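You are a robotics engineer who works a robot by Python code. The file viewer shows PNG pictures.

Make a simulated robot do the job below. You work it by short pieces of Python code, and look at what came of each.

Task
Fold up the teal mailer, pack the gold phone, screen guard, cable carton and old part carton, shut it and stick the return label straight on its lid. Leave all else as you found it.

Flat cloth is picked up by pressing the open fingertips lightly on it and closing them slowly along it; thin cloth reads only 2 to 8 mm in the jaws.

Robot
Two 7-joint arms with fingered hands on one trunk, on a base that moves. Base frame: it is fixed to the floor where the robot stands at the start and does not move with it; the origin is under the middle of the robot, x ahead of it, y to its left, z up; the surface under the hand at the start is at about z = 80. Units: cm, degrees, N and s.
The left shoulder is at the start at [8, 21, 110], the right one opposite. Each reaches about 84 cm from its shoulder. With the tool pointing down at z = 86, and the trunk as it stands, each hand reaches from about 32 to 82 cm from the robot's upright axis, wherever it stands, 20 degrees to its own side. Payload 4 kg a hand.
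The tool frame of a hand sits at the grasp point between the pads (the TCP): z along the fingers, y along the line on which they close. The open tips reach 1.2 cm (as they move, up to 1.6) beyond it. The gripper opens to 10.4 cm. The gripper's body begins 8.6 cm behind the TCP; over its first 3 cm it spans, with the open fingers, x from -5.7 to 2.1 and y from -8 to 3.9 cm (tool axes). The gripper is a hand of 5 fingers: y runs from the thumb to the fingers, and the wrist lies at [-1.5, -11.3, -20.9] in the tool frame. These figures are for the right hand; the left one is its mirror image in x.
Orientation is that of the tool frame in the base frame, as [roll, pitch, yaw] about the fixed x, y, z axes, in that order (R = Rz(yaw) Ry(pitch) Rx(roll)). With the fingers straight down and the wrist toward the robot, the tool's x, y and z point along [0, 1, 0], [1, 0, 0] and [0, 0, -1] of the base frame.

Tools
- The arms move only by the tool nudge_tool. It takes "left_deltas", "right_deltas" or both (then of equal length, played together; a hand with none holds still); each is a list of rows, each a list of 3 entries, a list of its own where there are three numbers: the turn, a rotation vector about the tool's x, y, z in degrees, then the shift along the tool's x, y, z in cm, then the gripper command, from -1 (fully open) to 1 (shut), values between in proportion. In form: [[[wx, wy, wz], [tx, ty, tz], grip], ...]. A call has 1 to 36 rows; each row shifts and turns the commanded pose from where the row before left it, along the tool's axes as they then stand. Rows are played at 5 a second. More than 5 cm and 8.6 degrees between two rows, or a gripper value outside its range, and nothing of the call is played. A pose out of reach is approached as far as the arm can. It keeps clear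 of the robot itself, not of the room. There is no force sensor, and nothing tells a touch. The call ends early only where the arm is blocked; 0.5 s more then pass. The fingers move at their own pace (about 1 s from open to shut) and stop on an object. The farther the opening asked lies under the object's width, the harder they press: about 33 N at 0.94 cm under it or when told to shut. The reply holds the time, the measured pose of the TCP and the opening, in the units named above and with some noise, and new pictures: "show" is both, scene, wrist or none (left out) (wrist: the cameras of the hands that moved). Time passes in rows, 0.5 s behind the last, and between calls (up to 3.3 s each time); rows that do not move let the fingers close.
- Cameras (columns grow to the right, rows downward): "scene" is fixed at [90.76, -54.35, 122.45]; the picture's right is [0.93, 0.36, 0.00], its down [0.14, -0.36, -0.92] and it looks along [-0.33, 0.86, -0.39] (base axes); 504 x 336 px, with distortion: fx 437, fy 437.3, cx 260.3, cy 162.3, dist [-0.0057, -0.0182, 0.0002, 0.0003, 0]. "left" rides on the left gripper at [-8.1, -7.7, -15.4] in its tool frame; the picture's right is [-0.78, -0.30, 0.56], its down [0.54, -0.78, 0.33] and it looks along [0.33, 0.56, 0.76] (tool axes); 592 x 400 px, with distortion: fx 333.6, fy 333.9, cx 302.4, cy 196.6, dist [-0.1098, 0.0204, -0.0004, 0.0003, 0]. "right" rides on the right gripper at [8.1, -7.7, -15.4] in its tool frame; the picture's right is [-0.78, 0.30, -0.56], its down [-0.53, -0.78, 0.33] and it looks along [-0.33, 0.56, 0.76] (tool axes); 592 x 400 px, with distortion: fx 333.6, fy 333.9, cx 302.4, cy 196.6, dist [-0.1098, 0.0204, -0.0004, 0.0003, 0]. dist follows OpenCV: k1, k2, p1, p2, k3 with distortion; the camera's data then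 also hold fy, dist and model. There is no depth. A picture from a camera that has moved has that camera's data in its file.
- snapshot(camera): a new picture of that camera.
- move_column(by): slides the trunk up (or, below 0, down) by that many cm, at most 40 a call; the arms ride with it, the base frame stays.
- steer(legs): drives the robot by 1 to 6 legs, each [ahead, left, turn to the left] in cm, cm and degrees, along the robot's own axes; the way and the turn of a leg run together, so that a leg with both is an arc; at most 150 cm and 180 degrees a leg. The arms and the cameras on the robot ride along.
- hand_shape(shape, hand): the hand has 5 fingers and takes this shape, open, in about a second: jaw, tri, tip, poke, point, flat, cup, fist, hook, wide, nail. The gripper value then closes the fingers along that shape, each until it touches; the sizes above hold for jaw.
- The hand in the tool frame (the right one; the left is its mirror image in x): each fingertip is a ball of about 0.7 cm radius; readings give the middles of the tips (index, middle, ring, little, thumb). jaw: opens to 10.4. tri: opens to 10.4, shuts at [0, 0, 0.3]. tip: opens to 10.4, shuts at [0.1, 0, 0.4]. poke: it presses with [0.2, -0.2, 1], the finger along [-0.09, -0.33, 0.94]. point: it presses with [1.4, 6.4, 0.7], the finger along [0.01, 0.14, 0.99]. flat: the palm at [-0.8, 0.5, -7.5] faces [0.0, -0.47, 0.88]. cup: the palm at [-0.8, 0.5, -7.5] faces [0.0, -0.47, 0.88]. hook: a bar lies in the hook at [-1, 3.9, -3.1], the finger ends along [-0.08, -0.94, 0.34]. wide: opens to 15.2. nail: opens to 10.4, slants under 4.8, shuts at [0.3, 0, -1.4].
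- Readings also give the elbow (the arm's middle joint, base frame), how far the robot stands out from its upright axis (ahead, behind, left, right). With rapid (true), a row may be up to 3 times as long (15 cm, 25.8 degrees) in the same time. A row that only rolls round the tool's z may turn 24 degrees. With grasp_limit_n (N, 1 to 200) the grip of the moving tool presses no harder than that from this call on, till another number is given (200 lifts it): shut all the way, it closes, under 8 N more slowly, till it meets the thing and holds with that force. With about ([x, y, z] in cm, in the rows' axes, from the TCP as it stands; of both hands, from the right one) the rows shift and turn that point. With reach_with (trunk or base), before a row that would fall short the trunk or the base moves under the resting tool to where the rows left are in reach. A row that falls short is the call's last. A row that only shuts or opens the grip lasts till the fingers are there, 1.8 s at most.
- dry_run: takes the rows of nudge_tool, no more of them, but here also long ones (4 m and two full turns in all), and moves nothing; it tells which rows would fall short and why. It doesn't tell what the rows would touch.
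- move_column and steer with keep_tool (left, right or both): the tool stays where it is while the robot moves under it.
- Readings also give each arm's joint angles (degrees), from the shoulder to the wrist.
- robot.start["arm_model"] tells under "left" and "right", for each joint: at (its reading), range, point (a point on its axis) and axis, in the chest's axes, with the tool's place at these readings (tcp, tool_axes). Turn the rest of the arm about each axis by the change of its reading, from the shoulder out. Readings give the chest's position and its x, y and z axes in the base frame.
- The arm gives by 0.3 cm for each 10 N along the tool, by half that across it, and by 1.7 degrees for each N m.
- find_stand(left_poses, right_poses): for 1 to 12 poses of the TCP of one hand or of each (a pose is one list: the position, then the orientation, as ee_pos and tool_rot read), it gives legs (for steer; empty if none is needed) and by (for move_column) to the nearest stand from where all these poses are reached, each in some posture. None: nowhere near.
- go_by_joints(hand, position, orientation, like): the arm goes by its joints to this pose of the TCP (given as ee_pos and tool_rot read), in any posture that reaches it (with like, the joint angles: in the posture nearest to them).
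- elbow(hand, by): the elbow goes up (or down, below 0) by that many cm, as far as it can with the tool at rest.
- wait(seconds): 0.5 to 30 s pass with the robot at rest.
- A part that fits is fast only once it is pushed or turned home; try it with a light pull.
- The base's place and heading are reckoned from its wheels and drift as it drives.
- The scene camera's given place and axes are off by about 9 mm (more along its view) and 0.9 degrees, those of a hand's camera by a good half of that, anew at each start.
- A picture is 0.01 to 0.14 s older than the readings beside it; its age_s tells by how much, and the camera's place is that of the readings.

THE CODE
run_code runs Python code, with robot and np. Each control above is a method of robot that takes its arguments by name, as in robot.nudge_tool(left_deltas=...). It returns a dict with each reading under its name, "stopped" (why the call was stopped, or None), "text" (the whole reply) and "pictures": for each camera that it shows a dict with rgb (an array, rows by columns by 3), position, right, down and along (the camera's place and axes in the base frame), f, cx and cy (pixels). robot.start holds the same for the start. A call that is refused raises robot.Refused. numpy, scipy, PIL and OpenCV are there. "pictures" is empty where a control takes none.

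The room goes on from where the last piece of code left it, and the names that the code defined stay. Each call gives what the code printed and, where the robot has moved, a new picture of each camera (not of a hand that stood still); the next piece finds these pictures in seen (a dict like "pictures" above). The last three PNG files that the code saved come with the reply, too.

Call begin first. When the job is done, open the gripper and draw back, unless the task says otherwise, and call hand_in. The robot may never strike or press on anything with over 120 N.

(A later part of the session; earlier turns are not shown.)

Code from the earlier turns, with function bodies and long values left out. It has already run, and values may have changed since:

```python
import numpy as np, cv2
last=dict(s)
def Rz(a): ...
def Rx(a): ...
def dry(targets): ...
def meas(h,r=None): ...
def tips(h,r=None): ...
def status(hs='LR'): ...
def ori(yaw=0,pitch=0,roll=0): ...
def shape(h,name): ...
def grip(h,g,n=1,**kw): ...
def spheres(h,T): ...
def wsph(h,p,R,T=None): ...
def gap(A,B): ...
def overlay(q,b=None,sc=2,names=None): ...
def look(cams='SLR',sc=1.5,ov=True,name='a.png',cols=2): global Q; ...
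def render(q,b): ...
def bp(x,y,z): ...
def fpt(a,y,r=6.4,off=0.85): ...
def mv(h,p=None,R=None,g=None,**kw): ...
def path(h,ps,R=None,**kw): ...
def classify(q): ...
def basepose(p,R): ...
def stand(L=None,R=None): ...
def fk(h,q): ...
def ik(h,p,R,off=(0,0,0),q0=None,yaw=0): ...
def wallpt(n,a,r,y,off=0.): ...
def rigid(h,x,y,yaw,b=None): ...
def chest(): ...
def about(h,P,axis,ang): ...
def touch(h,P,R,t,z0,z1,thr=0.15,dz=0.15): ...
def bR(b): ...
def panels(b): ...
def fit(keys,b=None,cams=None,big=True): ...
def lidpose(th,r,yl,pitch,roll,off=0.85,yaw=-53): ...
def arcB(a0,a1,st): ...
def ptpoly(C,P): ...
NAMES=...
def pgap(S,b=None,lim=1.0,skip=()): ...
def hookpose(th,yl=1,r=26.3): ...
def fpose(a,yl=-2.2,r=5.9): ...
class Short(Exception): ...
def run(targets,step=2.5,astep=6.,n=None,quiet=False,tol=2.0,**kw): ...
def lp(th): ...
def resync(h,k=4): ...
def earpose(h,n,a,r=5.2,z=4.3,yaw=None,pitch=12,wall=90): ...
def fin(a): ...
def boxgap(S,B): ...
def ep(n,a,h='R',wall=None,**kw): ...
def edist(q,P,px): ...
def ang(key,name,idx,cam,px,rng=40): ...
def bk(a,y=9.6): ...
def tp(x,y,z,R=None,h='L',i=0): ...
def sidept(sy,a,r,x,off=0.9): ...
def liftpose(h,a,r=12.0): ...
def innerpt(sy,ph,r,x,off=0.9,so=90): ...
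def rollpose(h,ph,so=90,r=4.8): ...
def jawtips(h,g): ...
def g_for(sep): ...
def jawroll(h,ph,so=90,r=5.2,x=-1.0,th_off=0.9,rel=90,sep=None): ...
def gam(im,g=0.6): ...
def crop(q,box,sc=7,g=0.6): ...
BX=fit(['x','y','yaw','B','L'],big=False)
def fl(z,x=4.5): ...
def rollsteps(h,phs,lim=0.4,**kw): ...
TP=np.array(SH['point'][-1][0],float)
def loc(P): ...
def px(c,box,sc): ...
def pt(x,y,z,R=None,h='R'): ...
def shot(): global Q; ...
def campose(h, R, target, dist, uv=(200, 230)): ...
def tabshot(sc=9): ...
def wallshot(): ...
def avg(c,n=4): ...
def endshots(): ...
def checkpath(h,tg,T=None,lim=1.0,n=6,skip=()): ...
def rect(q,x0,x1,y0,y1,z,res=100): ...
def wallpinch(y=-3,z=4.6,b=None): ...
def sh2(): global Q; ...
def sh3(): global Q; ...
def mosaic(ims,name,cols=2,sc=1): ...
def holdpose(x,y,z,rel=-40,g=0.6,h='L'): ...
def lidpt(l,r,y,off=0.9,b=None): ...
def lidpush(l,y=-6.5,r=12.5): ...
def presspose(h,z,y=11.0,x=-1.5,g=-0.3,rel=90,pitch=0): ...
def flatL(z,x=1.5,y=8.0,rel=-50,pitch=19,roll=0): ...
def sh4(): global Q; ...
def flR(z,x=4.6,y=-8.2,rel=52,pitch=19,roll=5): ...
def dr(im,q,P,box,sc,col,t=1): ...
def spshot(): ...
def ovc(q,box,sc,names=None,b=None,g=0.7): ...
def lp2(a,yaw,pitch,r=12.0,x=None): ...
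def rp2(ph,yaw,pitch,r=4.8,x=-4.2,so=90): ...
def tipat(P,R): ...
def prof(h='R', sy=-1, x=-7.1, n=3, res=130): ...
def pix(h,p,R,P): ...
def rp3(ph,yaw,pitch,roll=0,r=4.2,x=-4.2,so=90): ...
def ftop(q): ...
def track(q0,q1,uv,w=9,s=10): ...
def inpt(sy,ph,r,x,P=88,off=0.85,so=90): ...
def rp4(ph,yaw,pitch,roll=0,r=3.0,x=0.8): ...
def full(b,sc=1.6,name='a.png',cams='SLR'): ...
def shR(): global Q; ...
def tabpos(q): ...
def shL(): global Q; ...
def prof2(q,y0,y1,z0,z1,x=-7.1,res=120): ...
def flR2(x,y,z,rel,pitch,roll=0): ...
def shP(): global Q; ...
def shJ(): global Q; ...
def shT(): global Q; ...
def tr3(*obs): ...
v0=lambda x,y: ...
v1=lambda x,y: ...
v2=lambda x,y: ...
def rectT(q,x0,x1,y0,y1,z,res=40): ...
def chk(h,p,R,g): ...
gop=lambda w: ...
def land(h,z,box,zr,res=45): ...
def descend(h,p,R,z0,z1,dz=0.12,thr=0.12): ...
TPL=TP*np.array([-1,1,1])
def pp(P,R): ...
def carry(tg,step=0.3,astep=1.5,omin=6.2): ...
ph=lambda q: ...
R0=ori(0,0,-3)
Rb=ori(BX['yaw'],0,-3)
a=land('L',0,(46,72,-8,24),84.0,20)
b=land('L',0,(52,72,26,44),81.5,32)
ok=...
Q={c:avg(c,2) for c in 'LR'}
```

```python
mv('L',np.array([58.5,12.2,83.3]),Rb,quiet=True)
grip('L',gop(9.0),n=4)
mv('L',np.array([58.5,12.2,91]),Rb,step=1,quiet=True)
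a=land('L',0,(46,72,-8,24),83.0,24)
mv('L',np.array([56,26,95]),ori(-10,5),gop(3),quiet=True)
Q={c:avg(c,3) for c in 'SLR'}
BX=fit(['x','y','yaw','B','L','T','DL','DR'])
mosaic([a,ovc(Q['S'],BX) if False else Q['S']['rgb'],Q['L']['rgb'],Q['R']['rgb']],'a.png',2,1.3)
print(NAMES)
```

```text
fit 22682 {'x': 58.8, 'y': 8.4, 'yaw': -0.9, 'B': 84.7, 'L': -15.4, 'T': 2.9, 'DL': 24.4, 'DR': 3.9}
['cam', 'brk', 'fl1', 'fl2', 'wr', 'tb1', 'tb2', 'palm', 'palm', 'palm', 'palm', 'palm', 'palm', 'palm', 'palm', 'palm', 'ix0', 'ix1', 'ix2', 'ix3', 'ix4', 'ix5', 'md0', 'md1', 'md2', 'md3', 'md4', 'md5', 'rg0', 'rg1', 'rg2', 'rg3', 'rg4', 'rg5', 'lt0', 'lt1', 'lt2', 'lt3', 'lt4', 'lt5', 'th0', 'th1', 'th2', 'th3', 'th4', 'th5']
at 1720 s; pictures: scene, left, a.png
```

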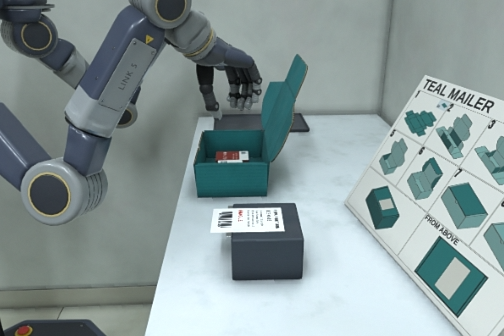

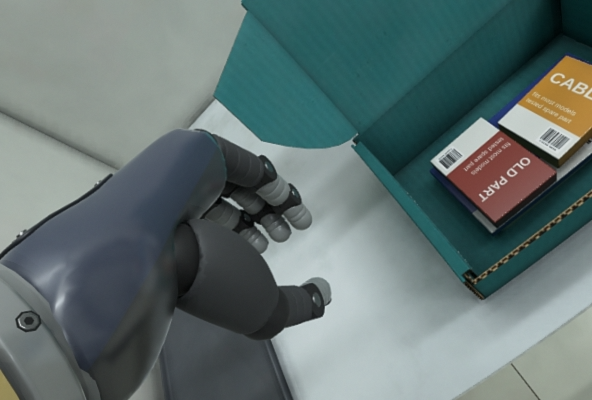

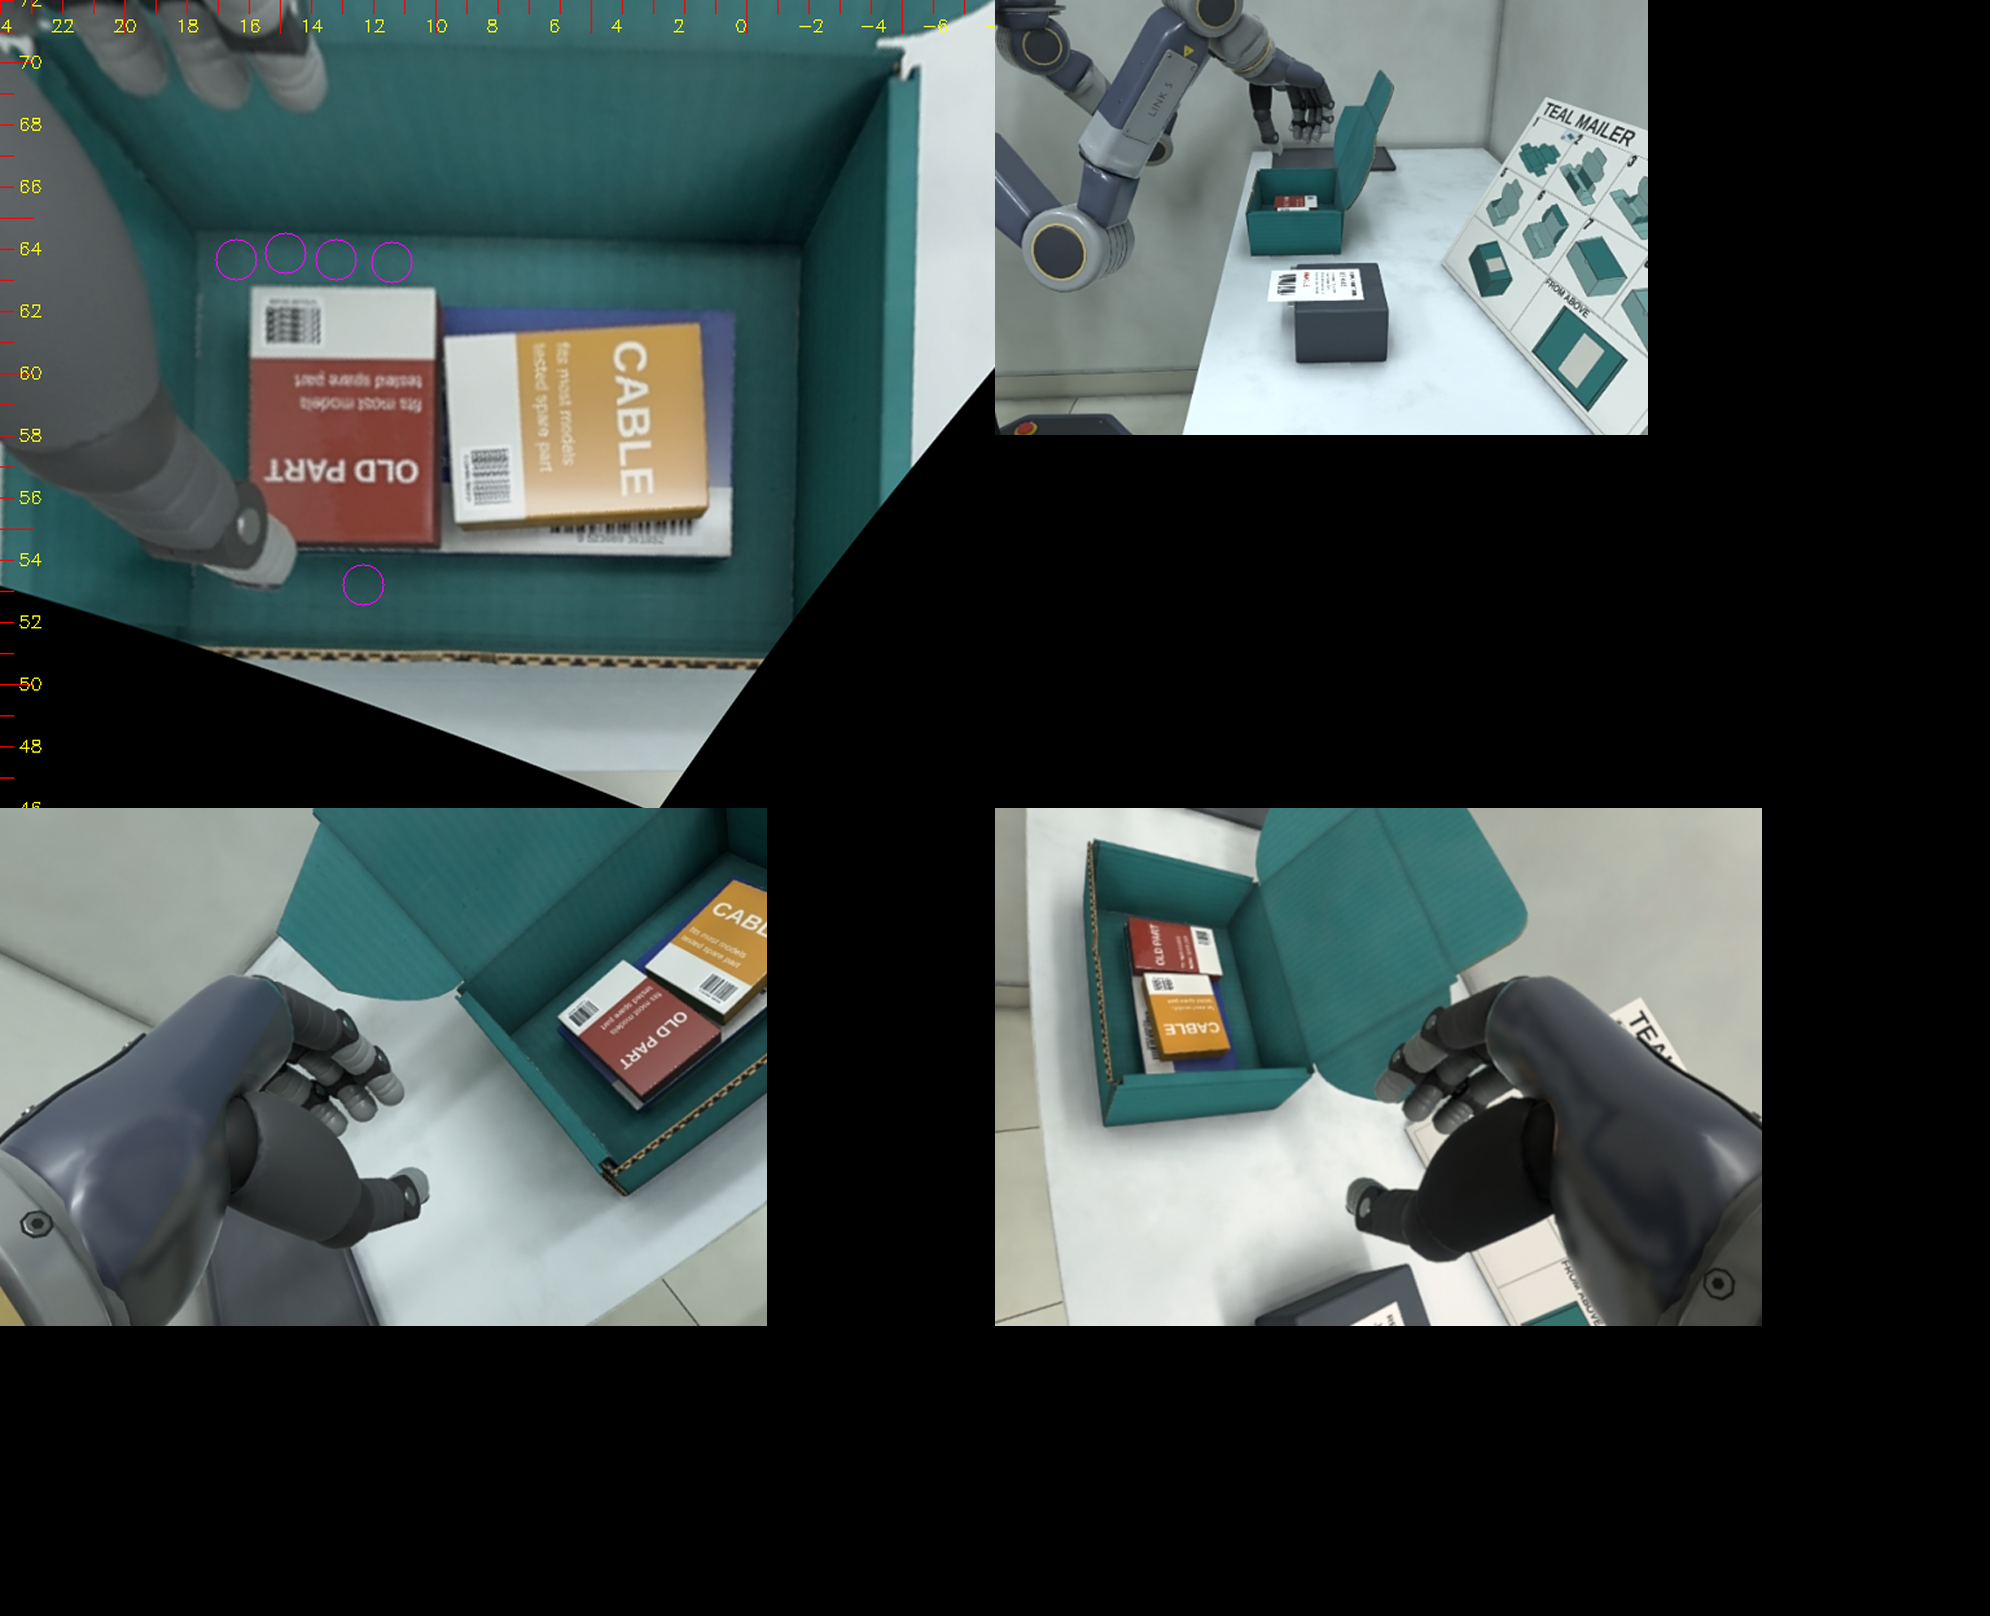

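```python
def tuckpt(T,r,y,off,l=None,b=None):
    b=b or BX; l=b['L'] if l is None else l
    c=lidpt(l,14.45,y,0,b); a=np.radians(b['B']+l+T)
    return c+Rz(b['yaw'])@np.array([r*np.cos(a)-off*np.sin(a),0,r*np.sin(a)+off*np.cos(a)])
def ppR(P,R): return np.array(P,float)-R@TP[0]
def st(h,p,R,T,b=None,lim=1.5):
    S=wsph(h,p,R,T); return pgap(S,b,lim=lim), ik(h,p,R)[:2], 'minz %.1f'%(S[:,2]-S[:,3]).min()
for yw,pt,ro in [(-30,60,0),(-40,55,0),(-40,55,-30),(-30,60,-30),(-45,50,0)]:
    R=ori(yw,pt,ro); p=pp(lidpt(BX['L'],11.5,1,0.85),R)
    print('L',yw,pt,ro,st('L',p,R,TPL,{**BX,'T':100}))
for yw,pt in [(10,0),(10,15),(20,15),(25,25)]:
    R=ori(yw,pt)
    for T in (0,50,100):
        p=ppR(tuckpt(T,5.7,-1,-0.85),R)
        print('R',yw,pt,T,np.round(p,1),st('R',p,R,TP,{**BX,'T':T}))
print(last['chest_position'] if 'chest_position' in last else [k for k in last if 'chest' in k or 'base' in k])
```

```text
L -30 60 0 ({'L': (-0.0, 'ix5'), 'T': (-0.0, 'ix2')}, (0.01, [20, 23, -17, 85, 85, -32, -71]), 'minz 89.0')
L -40 55 0 ({'L': (-0.0, 'ix5'), 'DL': (1.1, 'lt2'), 'T': (-0.5, 'ix2')}, (0.0, [20, 30, -12, 79, 84, -49, -68]), 'minz 91.4')
L -40 55 -30 ({'L': (-1.0, 'rg4'), 'DL': (-1.7, 'palm'), 'T': (-0.4, 'ix2')}, (0.0, [13, 49, 7, 44, 91, -81, -72]), 'minz 88.9')
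L -30 60 -30 ({'L': (-1.1, 'lt1'), 'DL': (-1.1, 'lt0'), 'T': (0.0, 'ix2')}, (0.0, [11, 39, 6, 56, 96, -69, -74]), 'minz 86.9')
L -45 50 0 ({'L': (-0.0, 'ix5'), 'DL': (0.7, 'lt2'), 'T': (-0.9, 'ix2')}, (0.0, [21, 35, -12, 76, 80, -57, -64]), 'minz 93.6')
R 10 0 0 [ 68.8   4.6 106. ] ({'T': (-0.7, 'ix4')}, (0.0, [-14, 89, -33, 43, 23, -91, 24]), 'minz 105.3')
R 10 0 50 [ 63.9   4.7 106.4] ({'T': (-0.0, 'ix5')}, (0.0, [-13, 84, -32, 59, 21, -100, 29]), 'minz 105.7')
R 10 0 100 [ 60.5   4.7 102.9] ({'T': (-0.0, 'ix5')}, (0.0, [-13, 75, -32, 71, 18, -104, 32]), 'minz 102.2')
R 10 15 0 [ 69.    4.6 104.3] ({'T': (-1.0, 'ix4')}, (0.0, [-11, 75, -32, 65, 11, -84, 29]), 'minz 105.3')
R 10 15 50 [ 64.1   4.7 104.7] ({'T': (-0.0, 'ix5')}, (0.0, [-11, 71, -32, 77, 9, -93, 31]), 'minz 105.7')
R 10 15 100 [ 60.8   4.8 101.2] ({'T': (-0.0, 'ix5')}, (0.0, [-11, 63, -34, 86, 5, -95, 33]), 'minz 102.2')
R 20 15 0 [ 69.5   3.7 104.3] ({'T': (-1.0, 'ix4')}, (0.0, [-8, 73, -28, 65, 19, -80, 16]), 'minz 105.3')
R 20 15 50 [ 64.7   3.7 104.7] ({'T': (-0.0, 'ix5')}, (0.0, [-7, 69, -29, 78, 17, -89, 20]), 'minz 105.7')
R 20 15 100 [ 61.3   3.8 101.2] ({'T': (-0.0, 'ix5')}, (0.0, [-7, 61, -30, 88, 14, -91, 22]), 'minz 102.2')
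R 25 25 0 [ 70.2   3.4 103.3] ({'T': (-0.9, 'ix4')}, (0.0, [-6, 64, -25, 73, 18, -70, 10]), 'minz 104.7')
R 25 25 50 [ 65.4   3.5 103.6] ({'T': (-0.0, 'ix4')}, (0.0, [-5, 60, -26, 86, 16, -77, 13]), 'minz 105.1')
R 25 25 100 [ 62.    3.5 100.1] ({'T': (-0.0, 'ix5')}, (0.0, [-5, 51, -28, 94, 12, -78, 15]), 'minz 101.6')
['chest position', 'chest axes']
at 1720 s; pictures: none, as the robot has not moved
```

```python
shape('L','point'); shape('R','point')
RL=ori(-25,63,0); RR=ori(15,8)
pL=pp(lidpt(BX['L'],10.8,0.5,2.2),RL)
pR=ppR(tuckpt(BX['T'],5.9,-0.8,-2.4),RR)
tL=[(np.array([57,20,97]),ori(-20,40),None),(pL-np.array([3,-1,0]),RL,None),(pL,RL,None)]
tR=[(np.array([62,-8,111.5]),ori(30,8),None),(pR+[0,0,5],RR,None),(pR,RR,None)]
checkpath('L',tL,TPL,lim=1.5); checkpath('R',tR,TP,lim=1.5)
print(gap(wsph('L',pL,RL,TPL),wsph('R',ppR(tuckpt(100,5.7,-0.8,-0.85),RR),RR,TP)))
print(dry({'L':tL})[:200]); print(dry({'R':tR})[:200])
```

```text
{} minz 95.9 disp 38.9 tray 19.6 other 22.9 (0.0, [43, 21, -29, 118, 43, -62, -20], [17.0, 28.0, 83.0], [37.0, 29.0, 106.0])
{} minz 87.4 disp 31.1 tray 16.6 other 17.0 (0.01, [27, 12, -25, 95, 87, -26, -75], [14.0, 24.0, 82.0], [43.0, 24.0, 92.0])
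{'L': (1.3, 'ix5')} minz 87.4 disp 29.9 tray 16.3 other 16.9 (0.01, [20, 17, -20, 89, 88, -23, -77], [17.0, 24.0, 83.0], [46.0, 23.0, 92.0])
{} minz 104.5 disp 19.7 tray 51.5 other 24.7 (0.0, [6, 80, -21, 77, 38, -104, 3], [40.0, -26.0, 104.0], [51.0, -16.0, 131.0])
{} minz 110.2 disp 29.3 tray 42.4 other 16.3 (0.0, [-12, 90, -31, 46, 23, -86, 19], [40.0, -16.0, 109.0], [57.0, -1.0, 129.0])
{'T': (0.1, 'md2')} minz 105.2 disp 29.9 tray 39.5 other 13.4 (0.0, [-11, 82, -31, 52, 20, -84, 20], [40.0, -17.0, 105.0], [57.0, -1.0, 124.0])
(np.float64(2.5), (19, 21))
every row is in reach
left fingertips at the last pose, as now bent (base frame): [[58.9, 36.4, 98.3], [50.7, 38.9, 94.6], [50.0, 40.4, 94.6], [49.7, 41.6, 94.8], [55.1, 36.1, 96.6]]
every row is in reach
right fingertips at the last pose, as now bent (base frame): [[66.6, 38.4, 106.1], [61.7, 31.5, 110.0], [62.4, 30.1, 110.4], [63.3, 29.0, 110.8], [63.4, 36.5, 108.1]]
at 1723 s; pictures: scene, right, left
```

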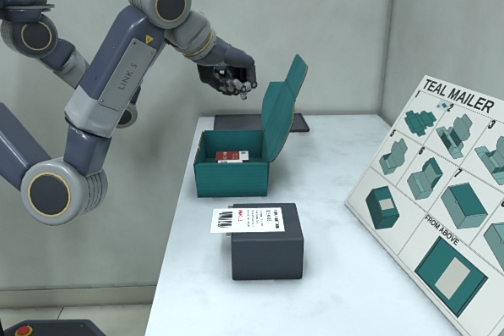

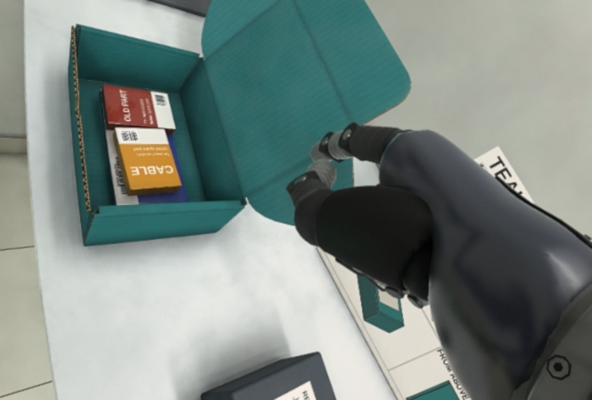

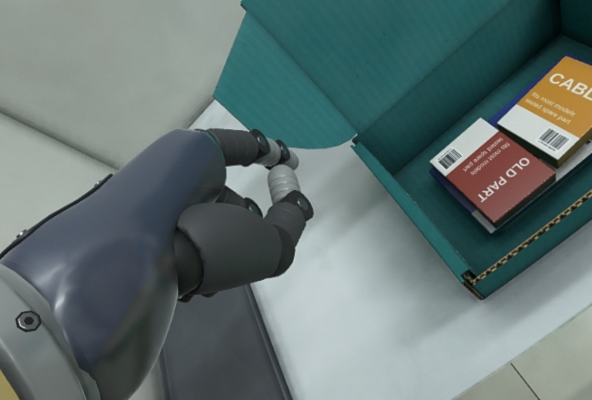

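```python
pR=ppR(tuckpt(BX['T'],6.1,-0.8,-2.0),RR)
tR=[(np.array([62,-8,111.5]),ori(30,8),None),(pR+[0,0,5],RR,None),(pR,RR,None)]
run({'R':tR},step=2.5)
run({'L':tL},step=2.5)
Q={c:avg(c,2) for c in 'SLR'}; full(BX)
```

```text
R pos [ 70.1    4.3  105.14] err [ 0.05  0.01 -0.12] aerr 0.4 open 9.61 j [-11, 81, -30, 56, 19, -85, 21] elb [ 38. -17. 105.]
L pos [66.81 11.24 92.66] err [ 0.05 -0.03  0.06] aerr 0.3 open 0.0 j [34, 19, -39, 90, 94, -18, -78] elb [16. 27. 83.]
at 1730 s; pictures: scene, right, left, a.png
```

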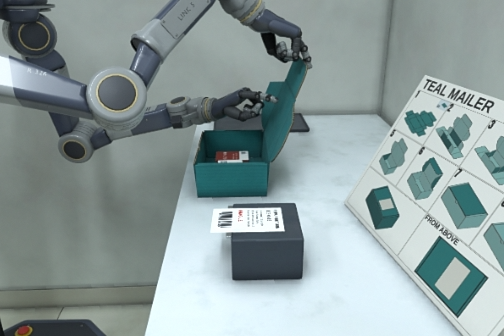

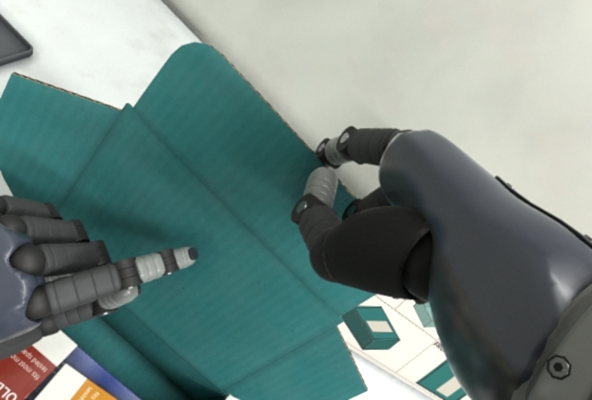

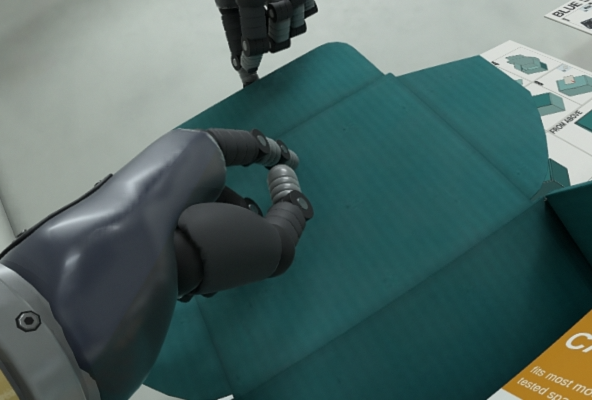

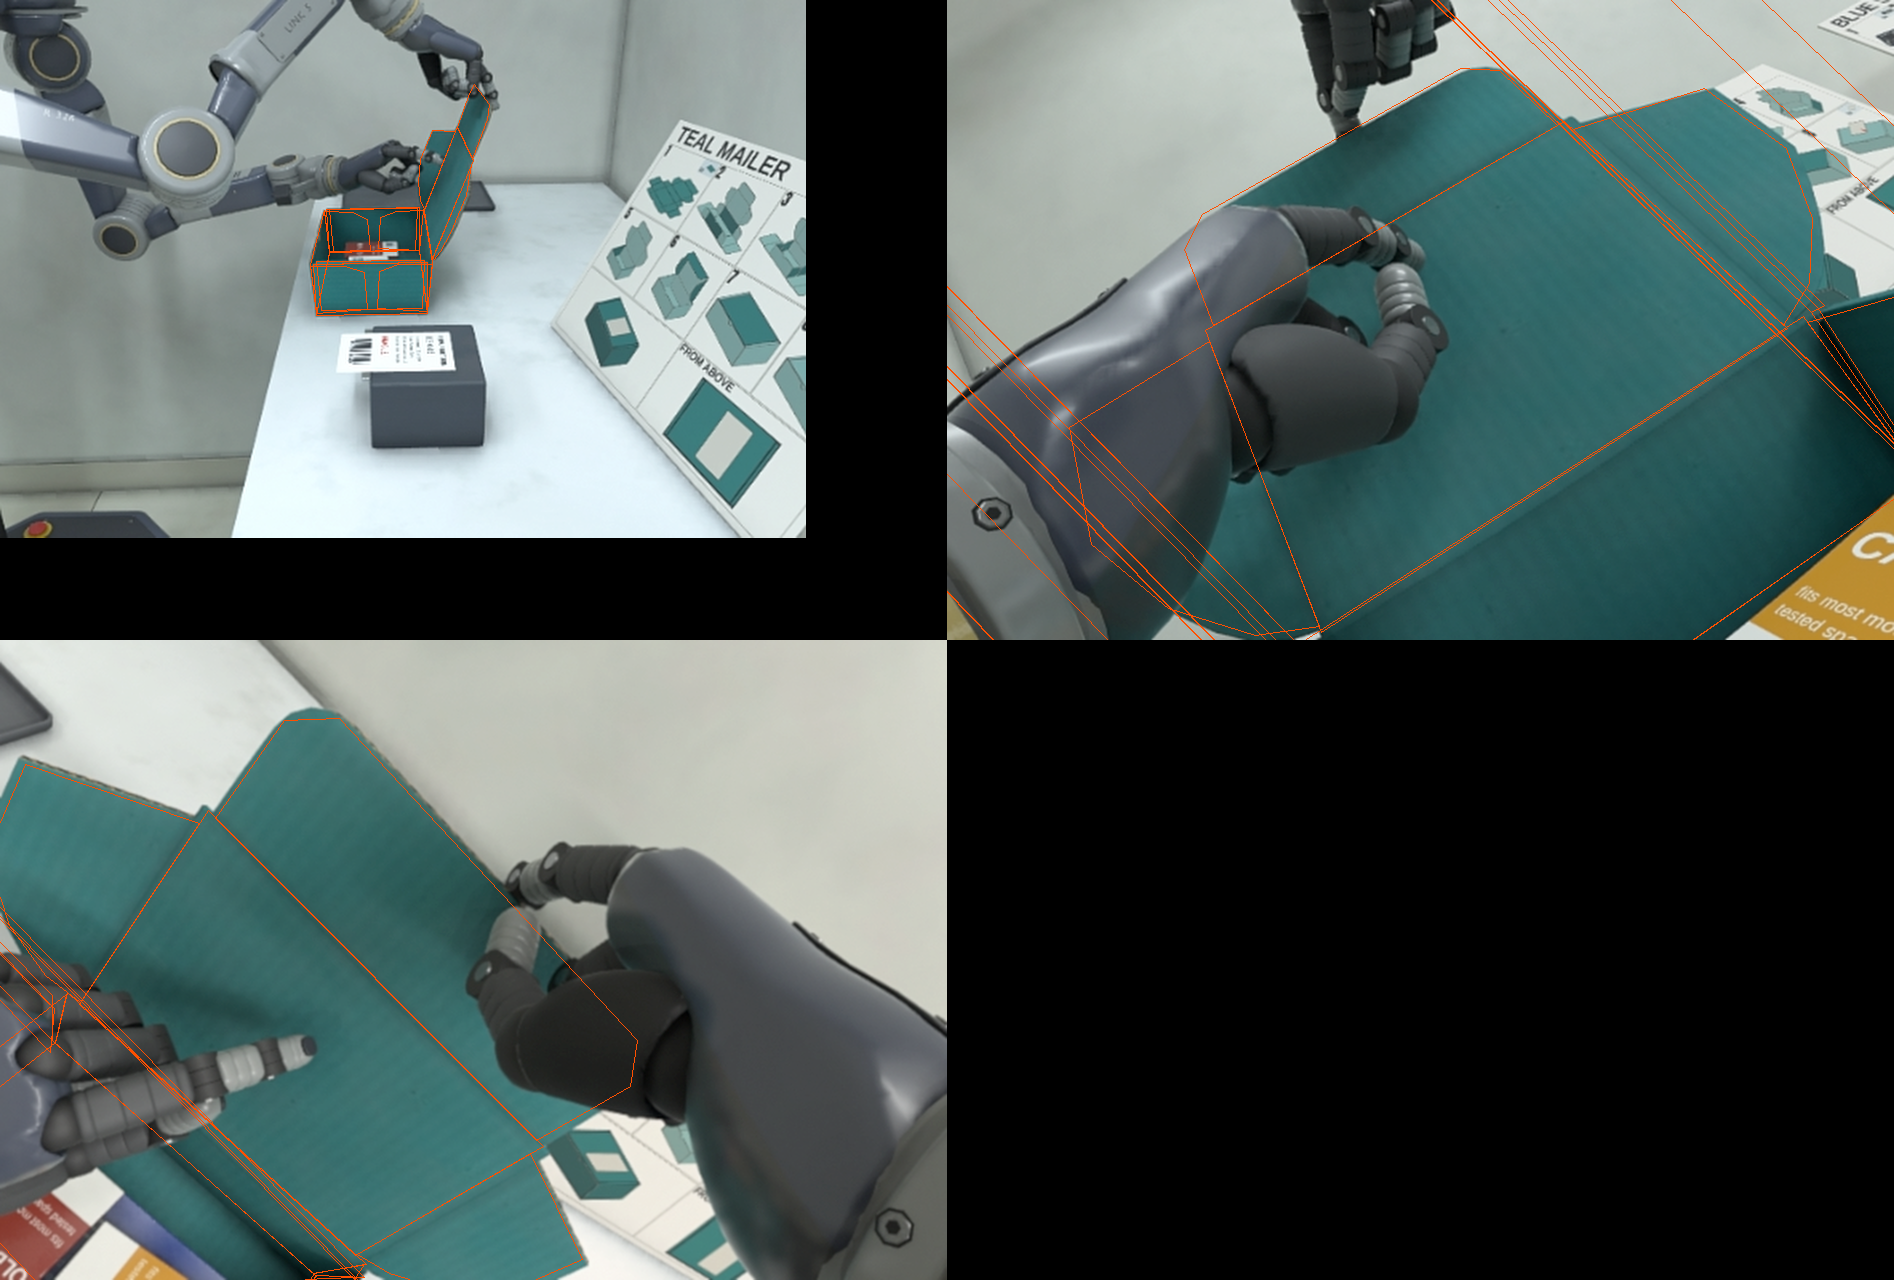

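```python
tg=[(ppR(tuckpt(3,6.0,-0.8,-1.4,l=-12),RR),RR,None),(ppR(tuckpt(8,5.8,-0.8,-1.2,l=-8.3),RR),RR,None)]
for T in (20,30,40,50): tg.append((ppR(tuckpt(T,5.6,-0.8,-0.95,l=-8.3),RR),RR,None))
run({'R':tg},step=0.6)
Q={c:avg(c,2) for c in 'SLR'}
b=fit(['x','y','yaw','B','L','T'],{**BX,'L':-8.3,'T':50}); full(b)
```

```text
R pos [ 62.29   4.34 105.96] err [ 0.27 -0.08  0.3 ] aerr 0.7 open 0.01 j [-9, 75, -32, 77, 19, -99, 28] elb [ 37. -18. 103.]
fit 17335 {'x': 60.1, 'y': 8.7, 'yaw': -4.3, 'B': 89.6, 'L': -8.0, 'T': 36.2}
at 1734 s; pictures: scene, right, a.png
```

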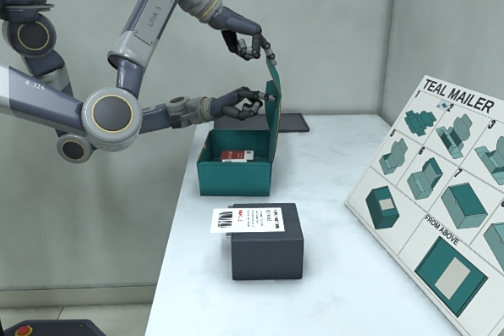

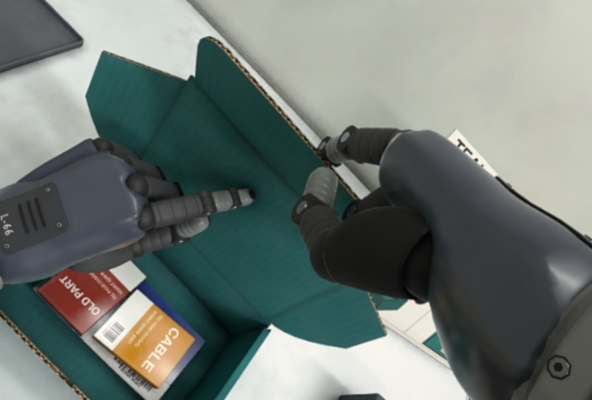

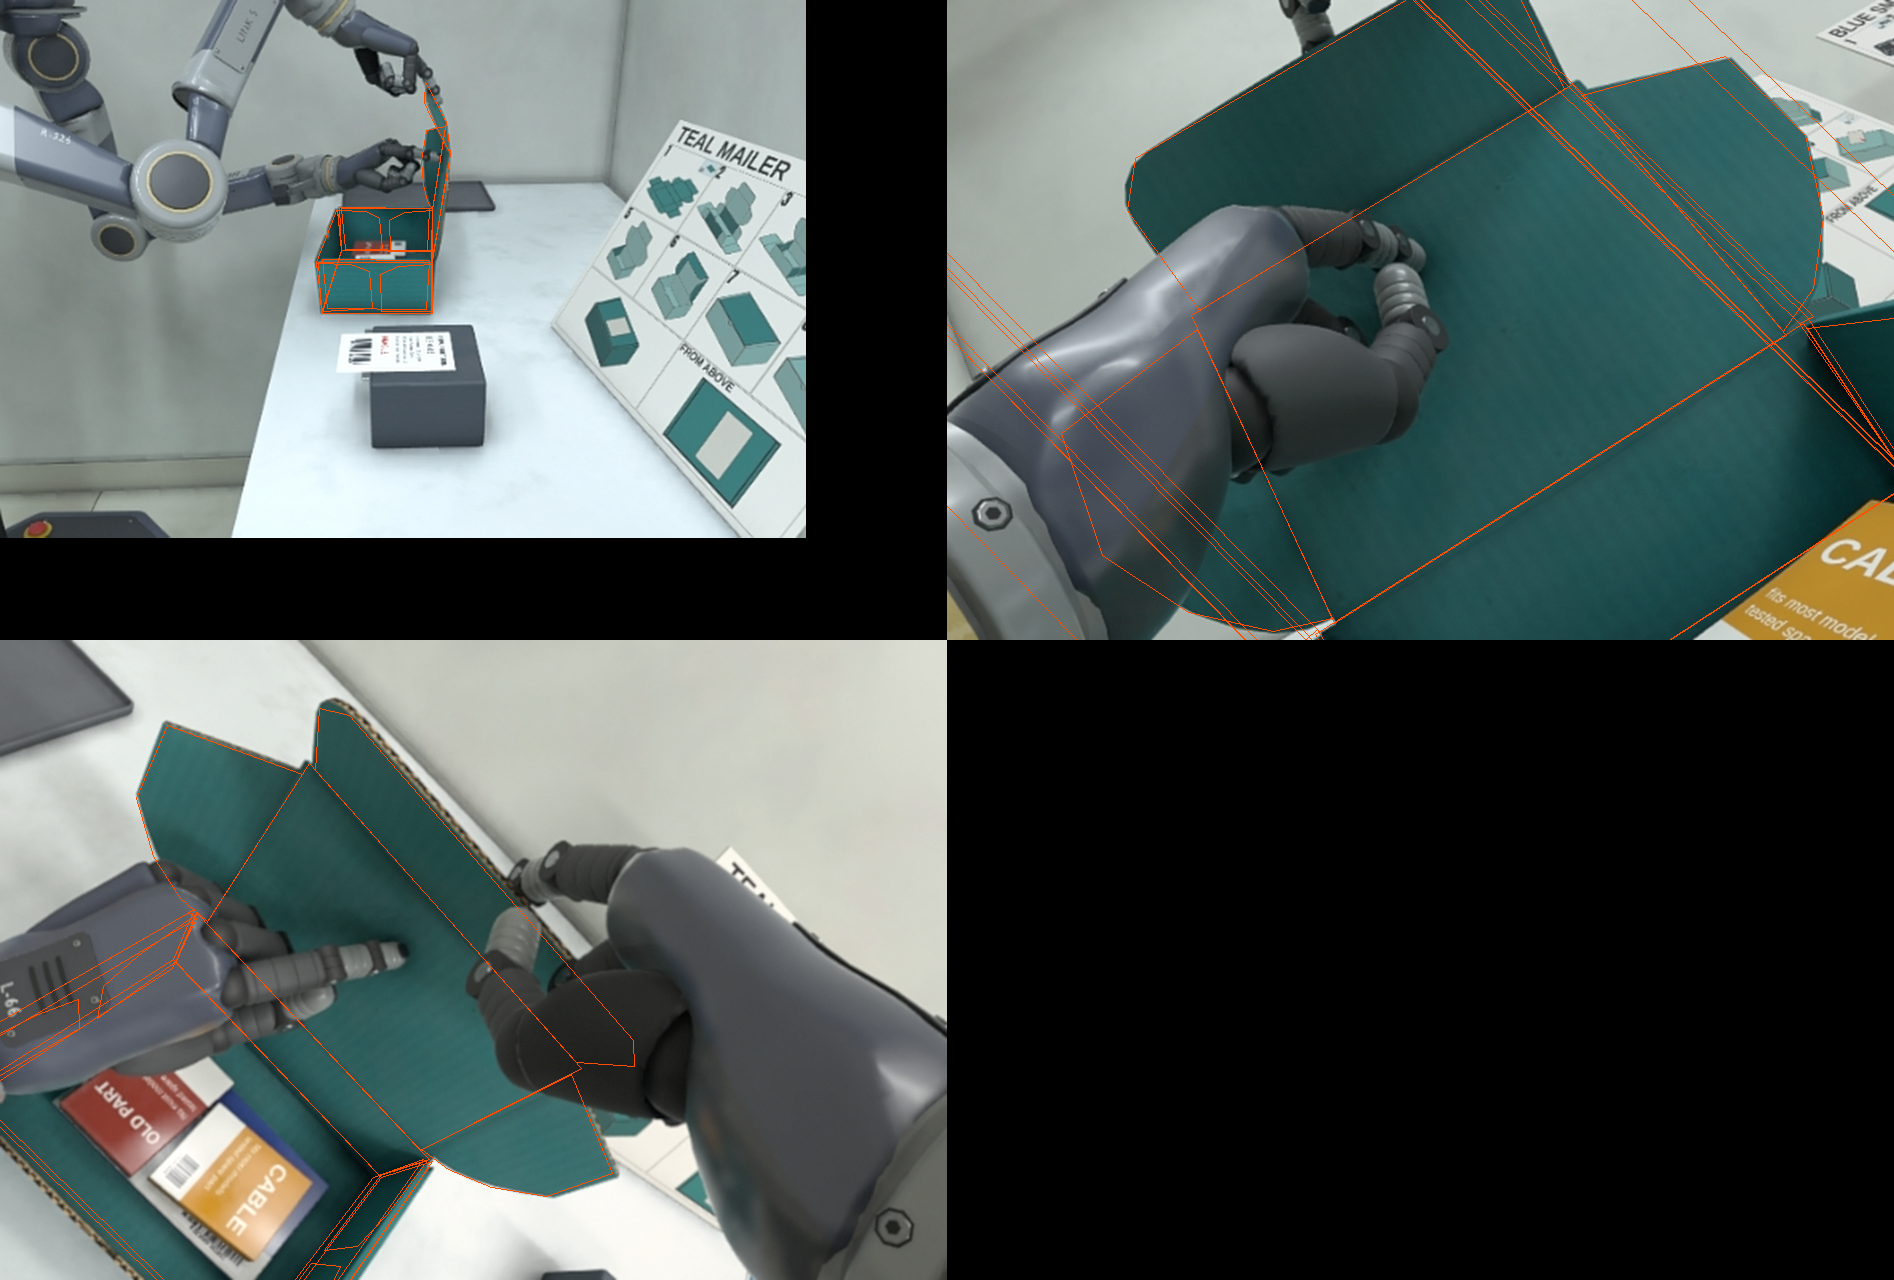

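```python
BX=b; print(np.round(tips('R')[0],2),np.round(tuckpt(BX['T'],5.6,-0.8,-0.95),2))
tg=[(ppR(tuckpt(T,5.5,y,-0.9),RR),RR,None) for T,y in ((45,-0.8),(55,-0.4),(65,0),(72,0.3))]
run({'R':tg},step=0.5)
Q={c:avg(c,2) for c in 'SLR'}
b=fit(['x','y','yaw','B','L','T'],{**BX,'T':68}); full(b)
```

```text
[ 68.02   7.25 107.04] [ 67.92   7.28 107.24]
R pos [ 59.53   5.54 104.15] err [0.07 0.   0.02] aerr 0.8 open 9.6 j [-10, 71, -34, 83, 17, -101, 31] elb [ 37. -18. 101.]
fit 15898 {'x': 63.6, 'y': 9.3, 'yaw': -14.3, 'B': 86.9, 'L': 13.9, 'T': 47.9}
at 1736 s; pictures: scene, right, left, a.png
```

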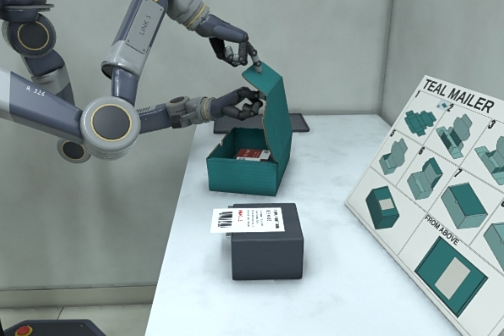

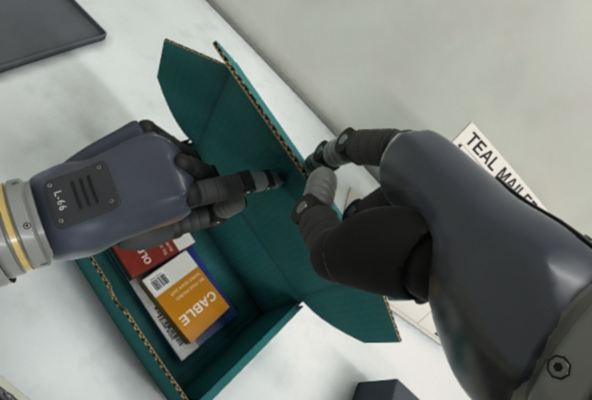

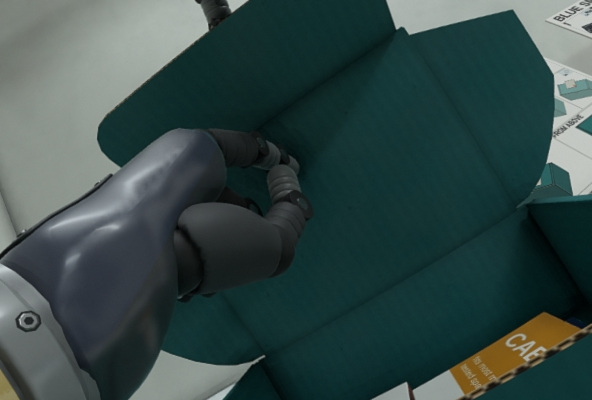

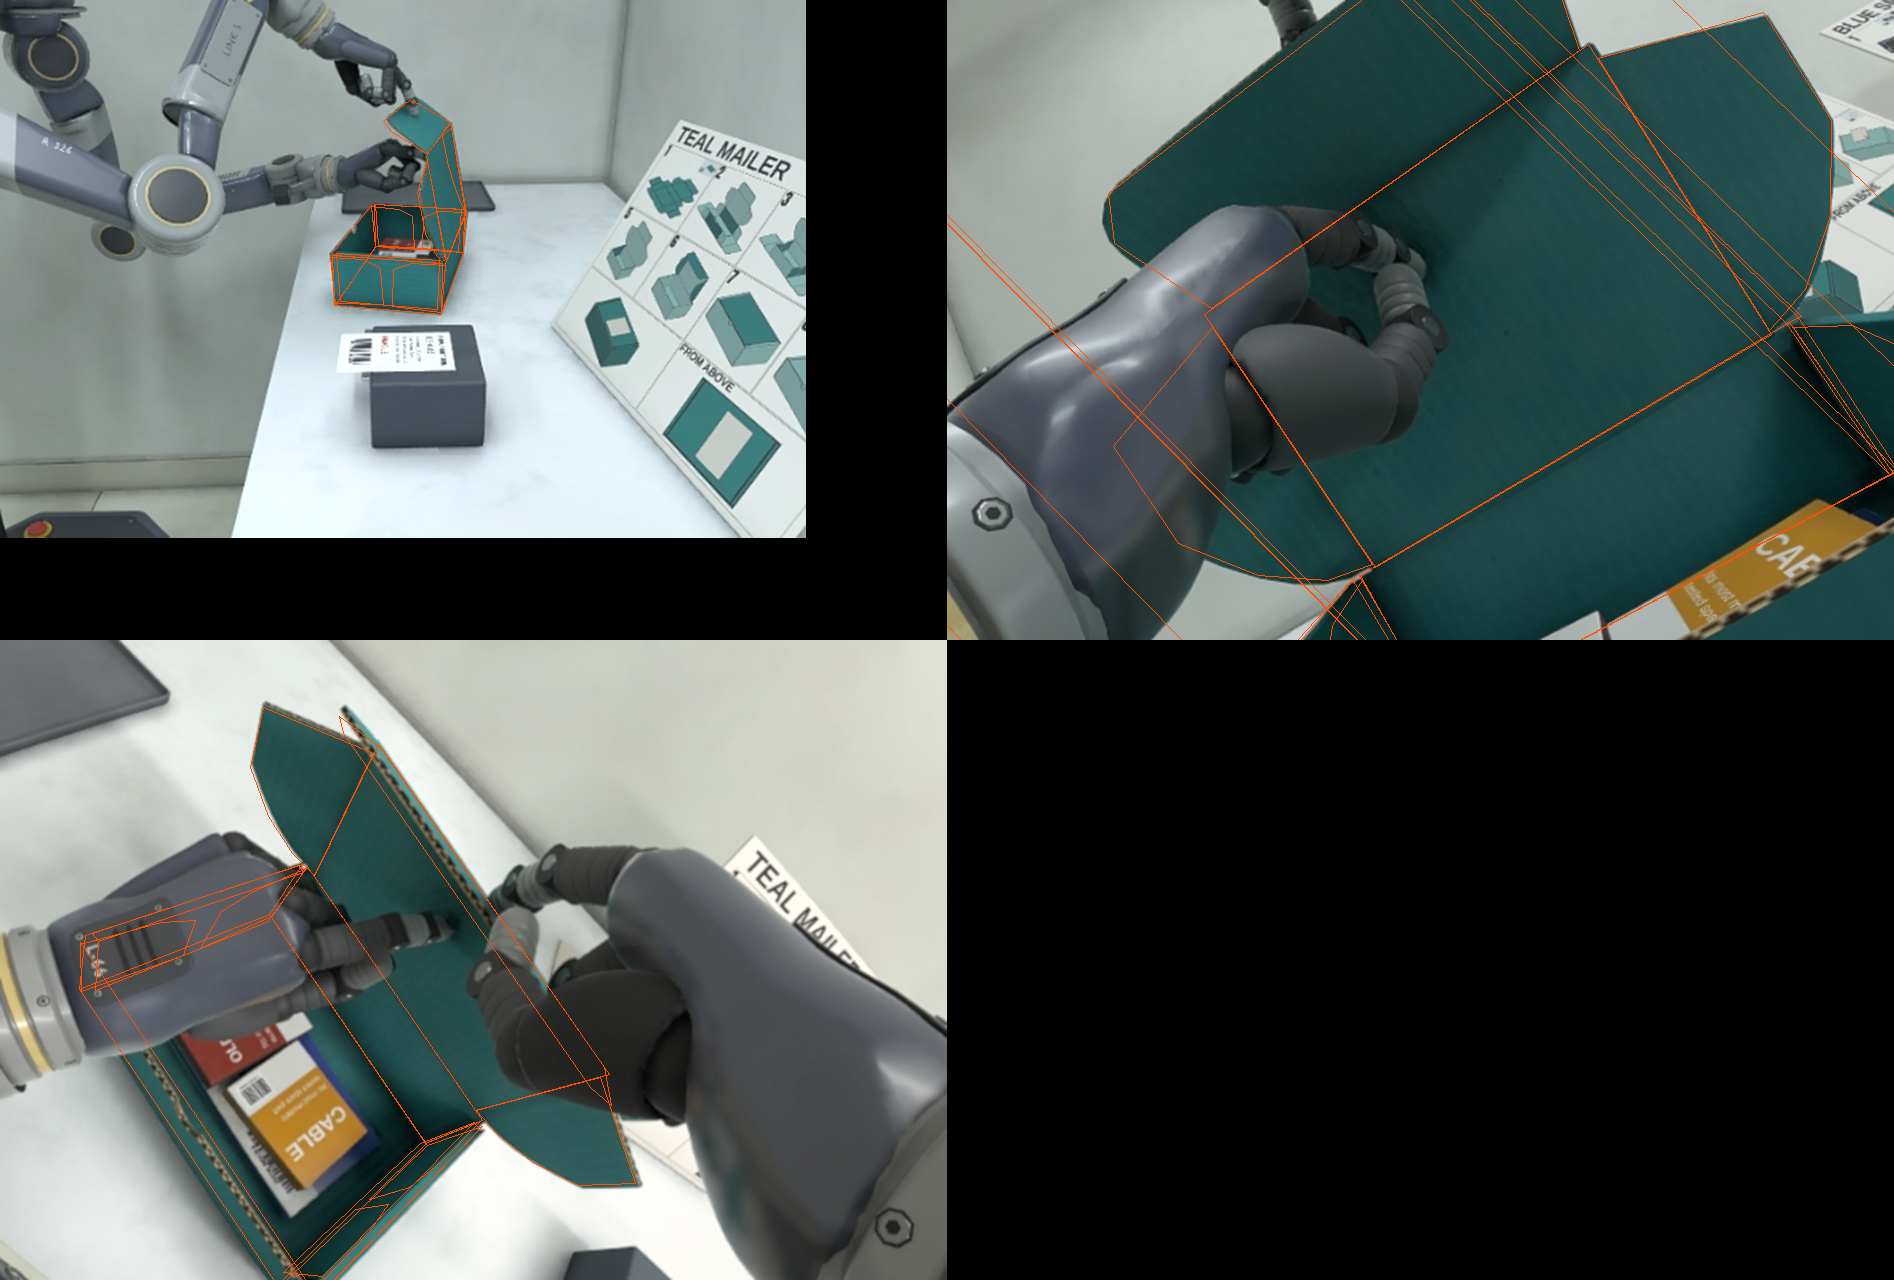

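```python
BX=b
print(np.round(loc(tips('R')[0]),2),np.round(loc(tips('L')[0]),2),np.round(loc(tuckpt(BX['T'],5.5,0,-0.9)),2),np.round(loc(lidpt(BX['L'],11,0,0.85)),2))
yb=loc(tips('R')[0])[1]
tg=[(ppR(tuckpt(T,5.4,yb,-0.9),RR),RR,None) for T in (56,64)]
run({'R':tg},step=0.4)
Q={c:avg(c,2) for c in 'SLR'}
b=fit(['x','y','yaw','B','L','T'],{**BX,'T':62}); full(b)
```

```text
[ 1.47 -0.45 24.8 ] [ 4.85  1.15 17.95] [ 0.93 -0.   25.21] [ 4.97 -0.   18.04]
R pos [ 58.08   5.71 103.07] err [ 0.25 -0.02  0.02] aerr 0.7 open 0.0 j [-10, 69, -35, 87, 16, -103, 33] elb [ 36. -18. 100.]
fit 11751 {'x': 65.2, 'y': 8.8, 'yaw': -20.4, 'B': 89.0, 'L': 19.2, 'T': 50.1}
at 1738 s; pictures: scene, right, a.png
```

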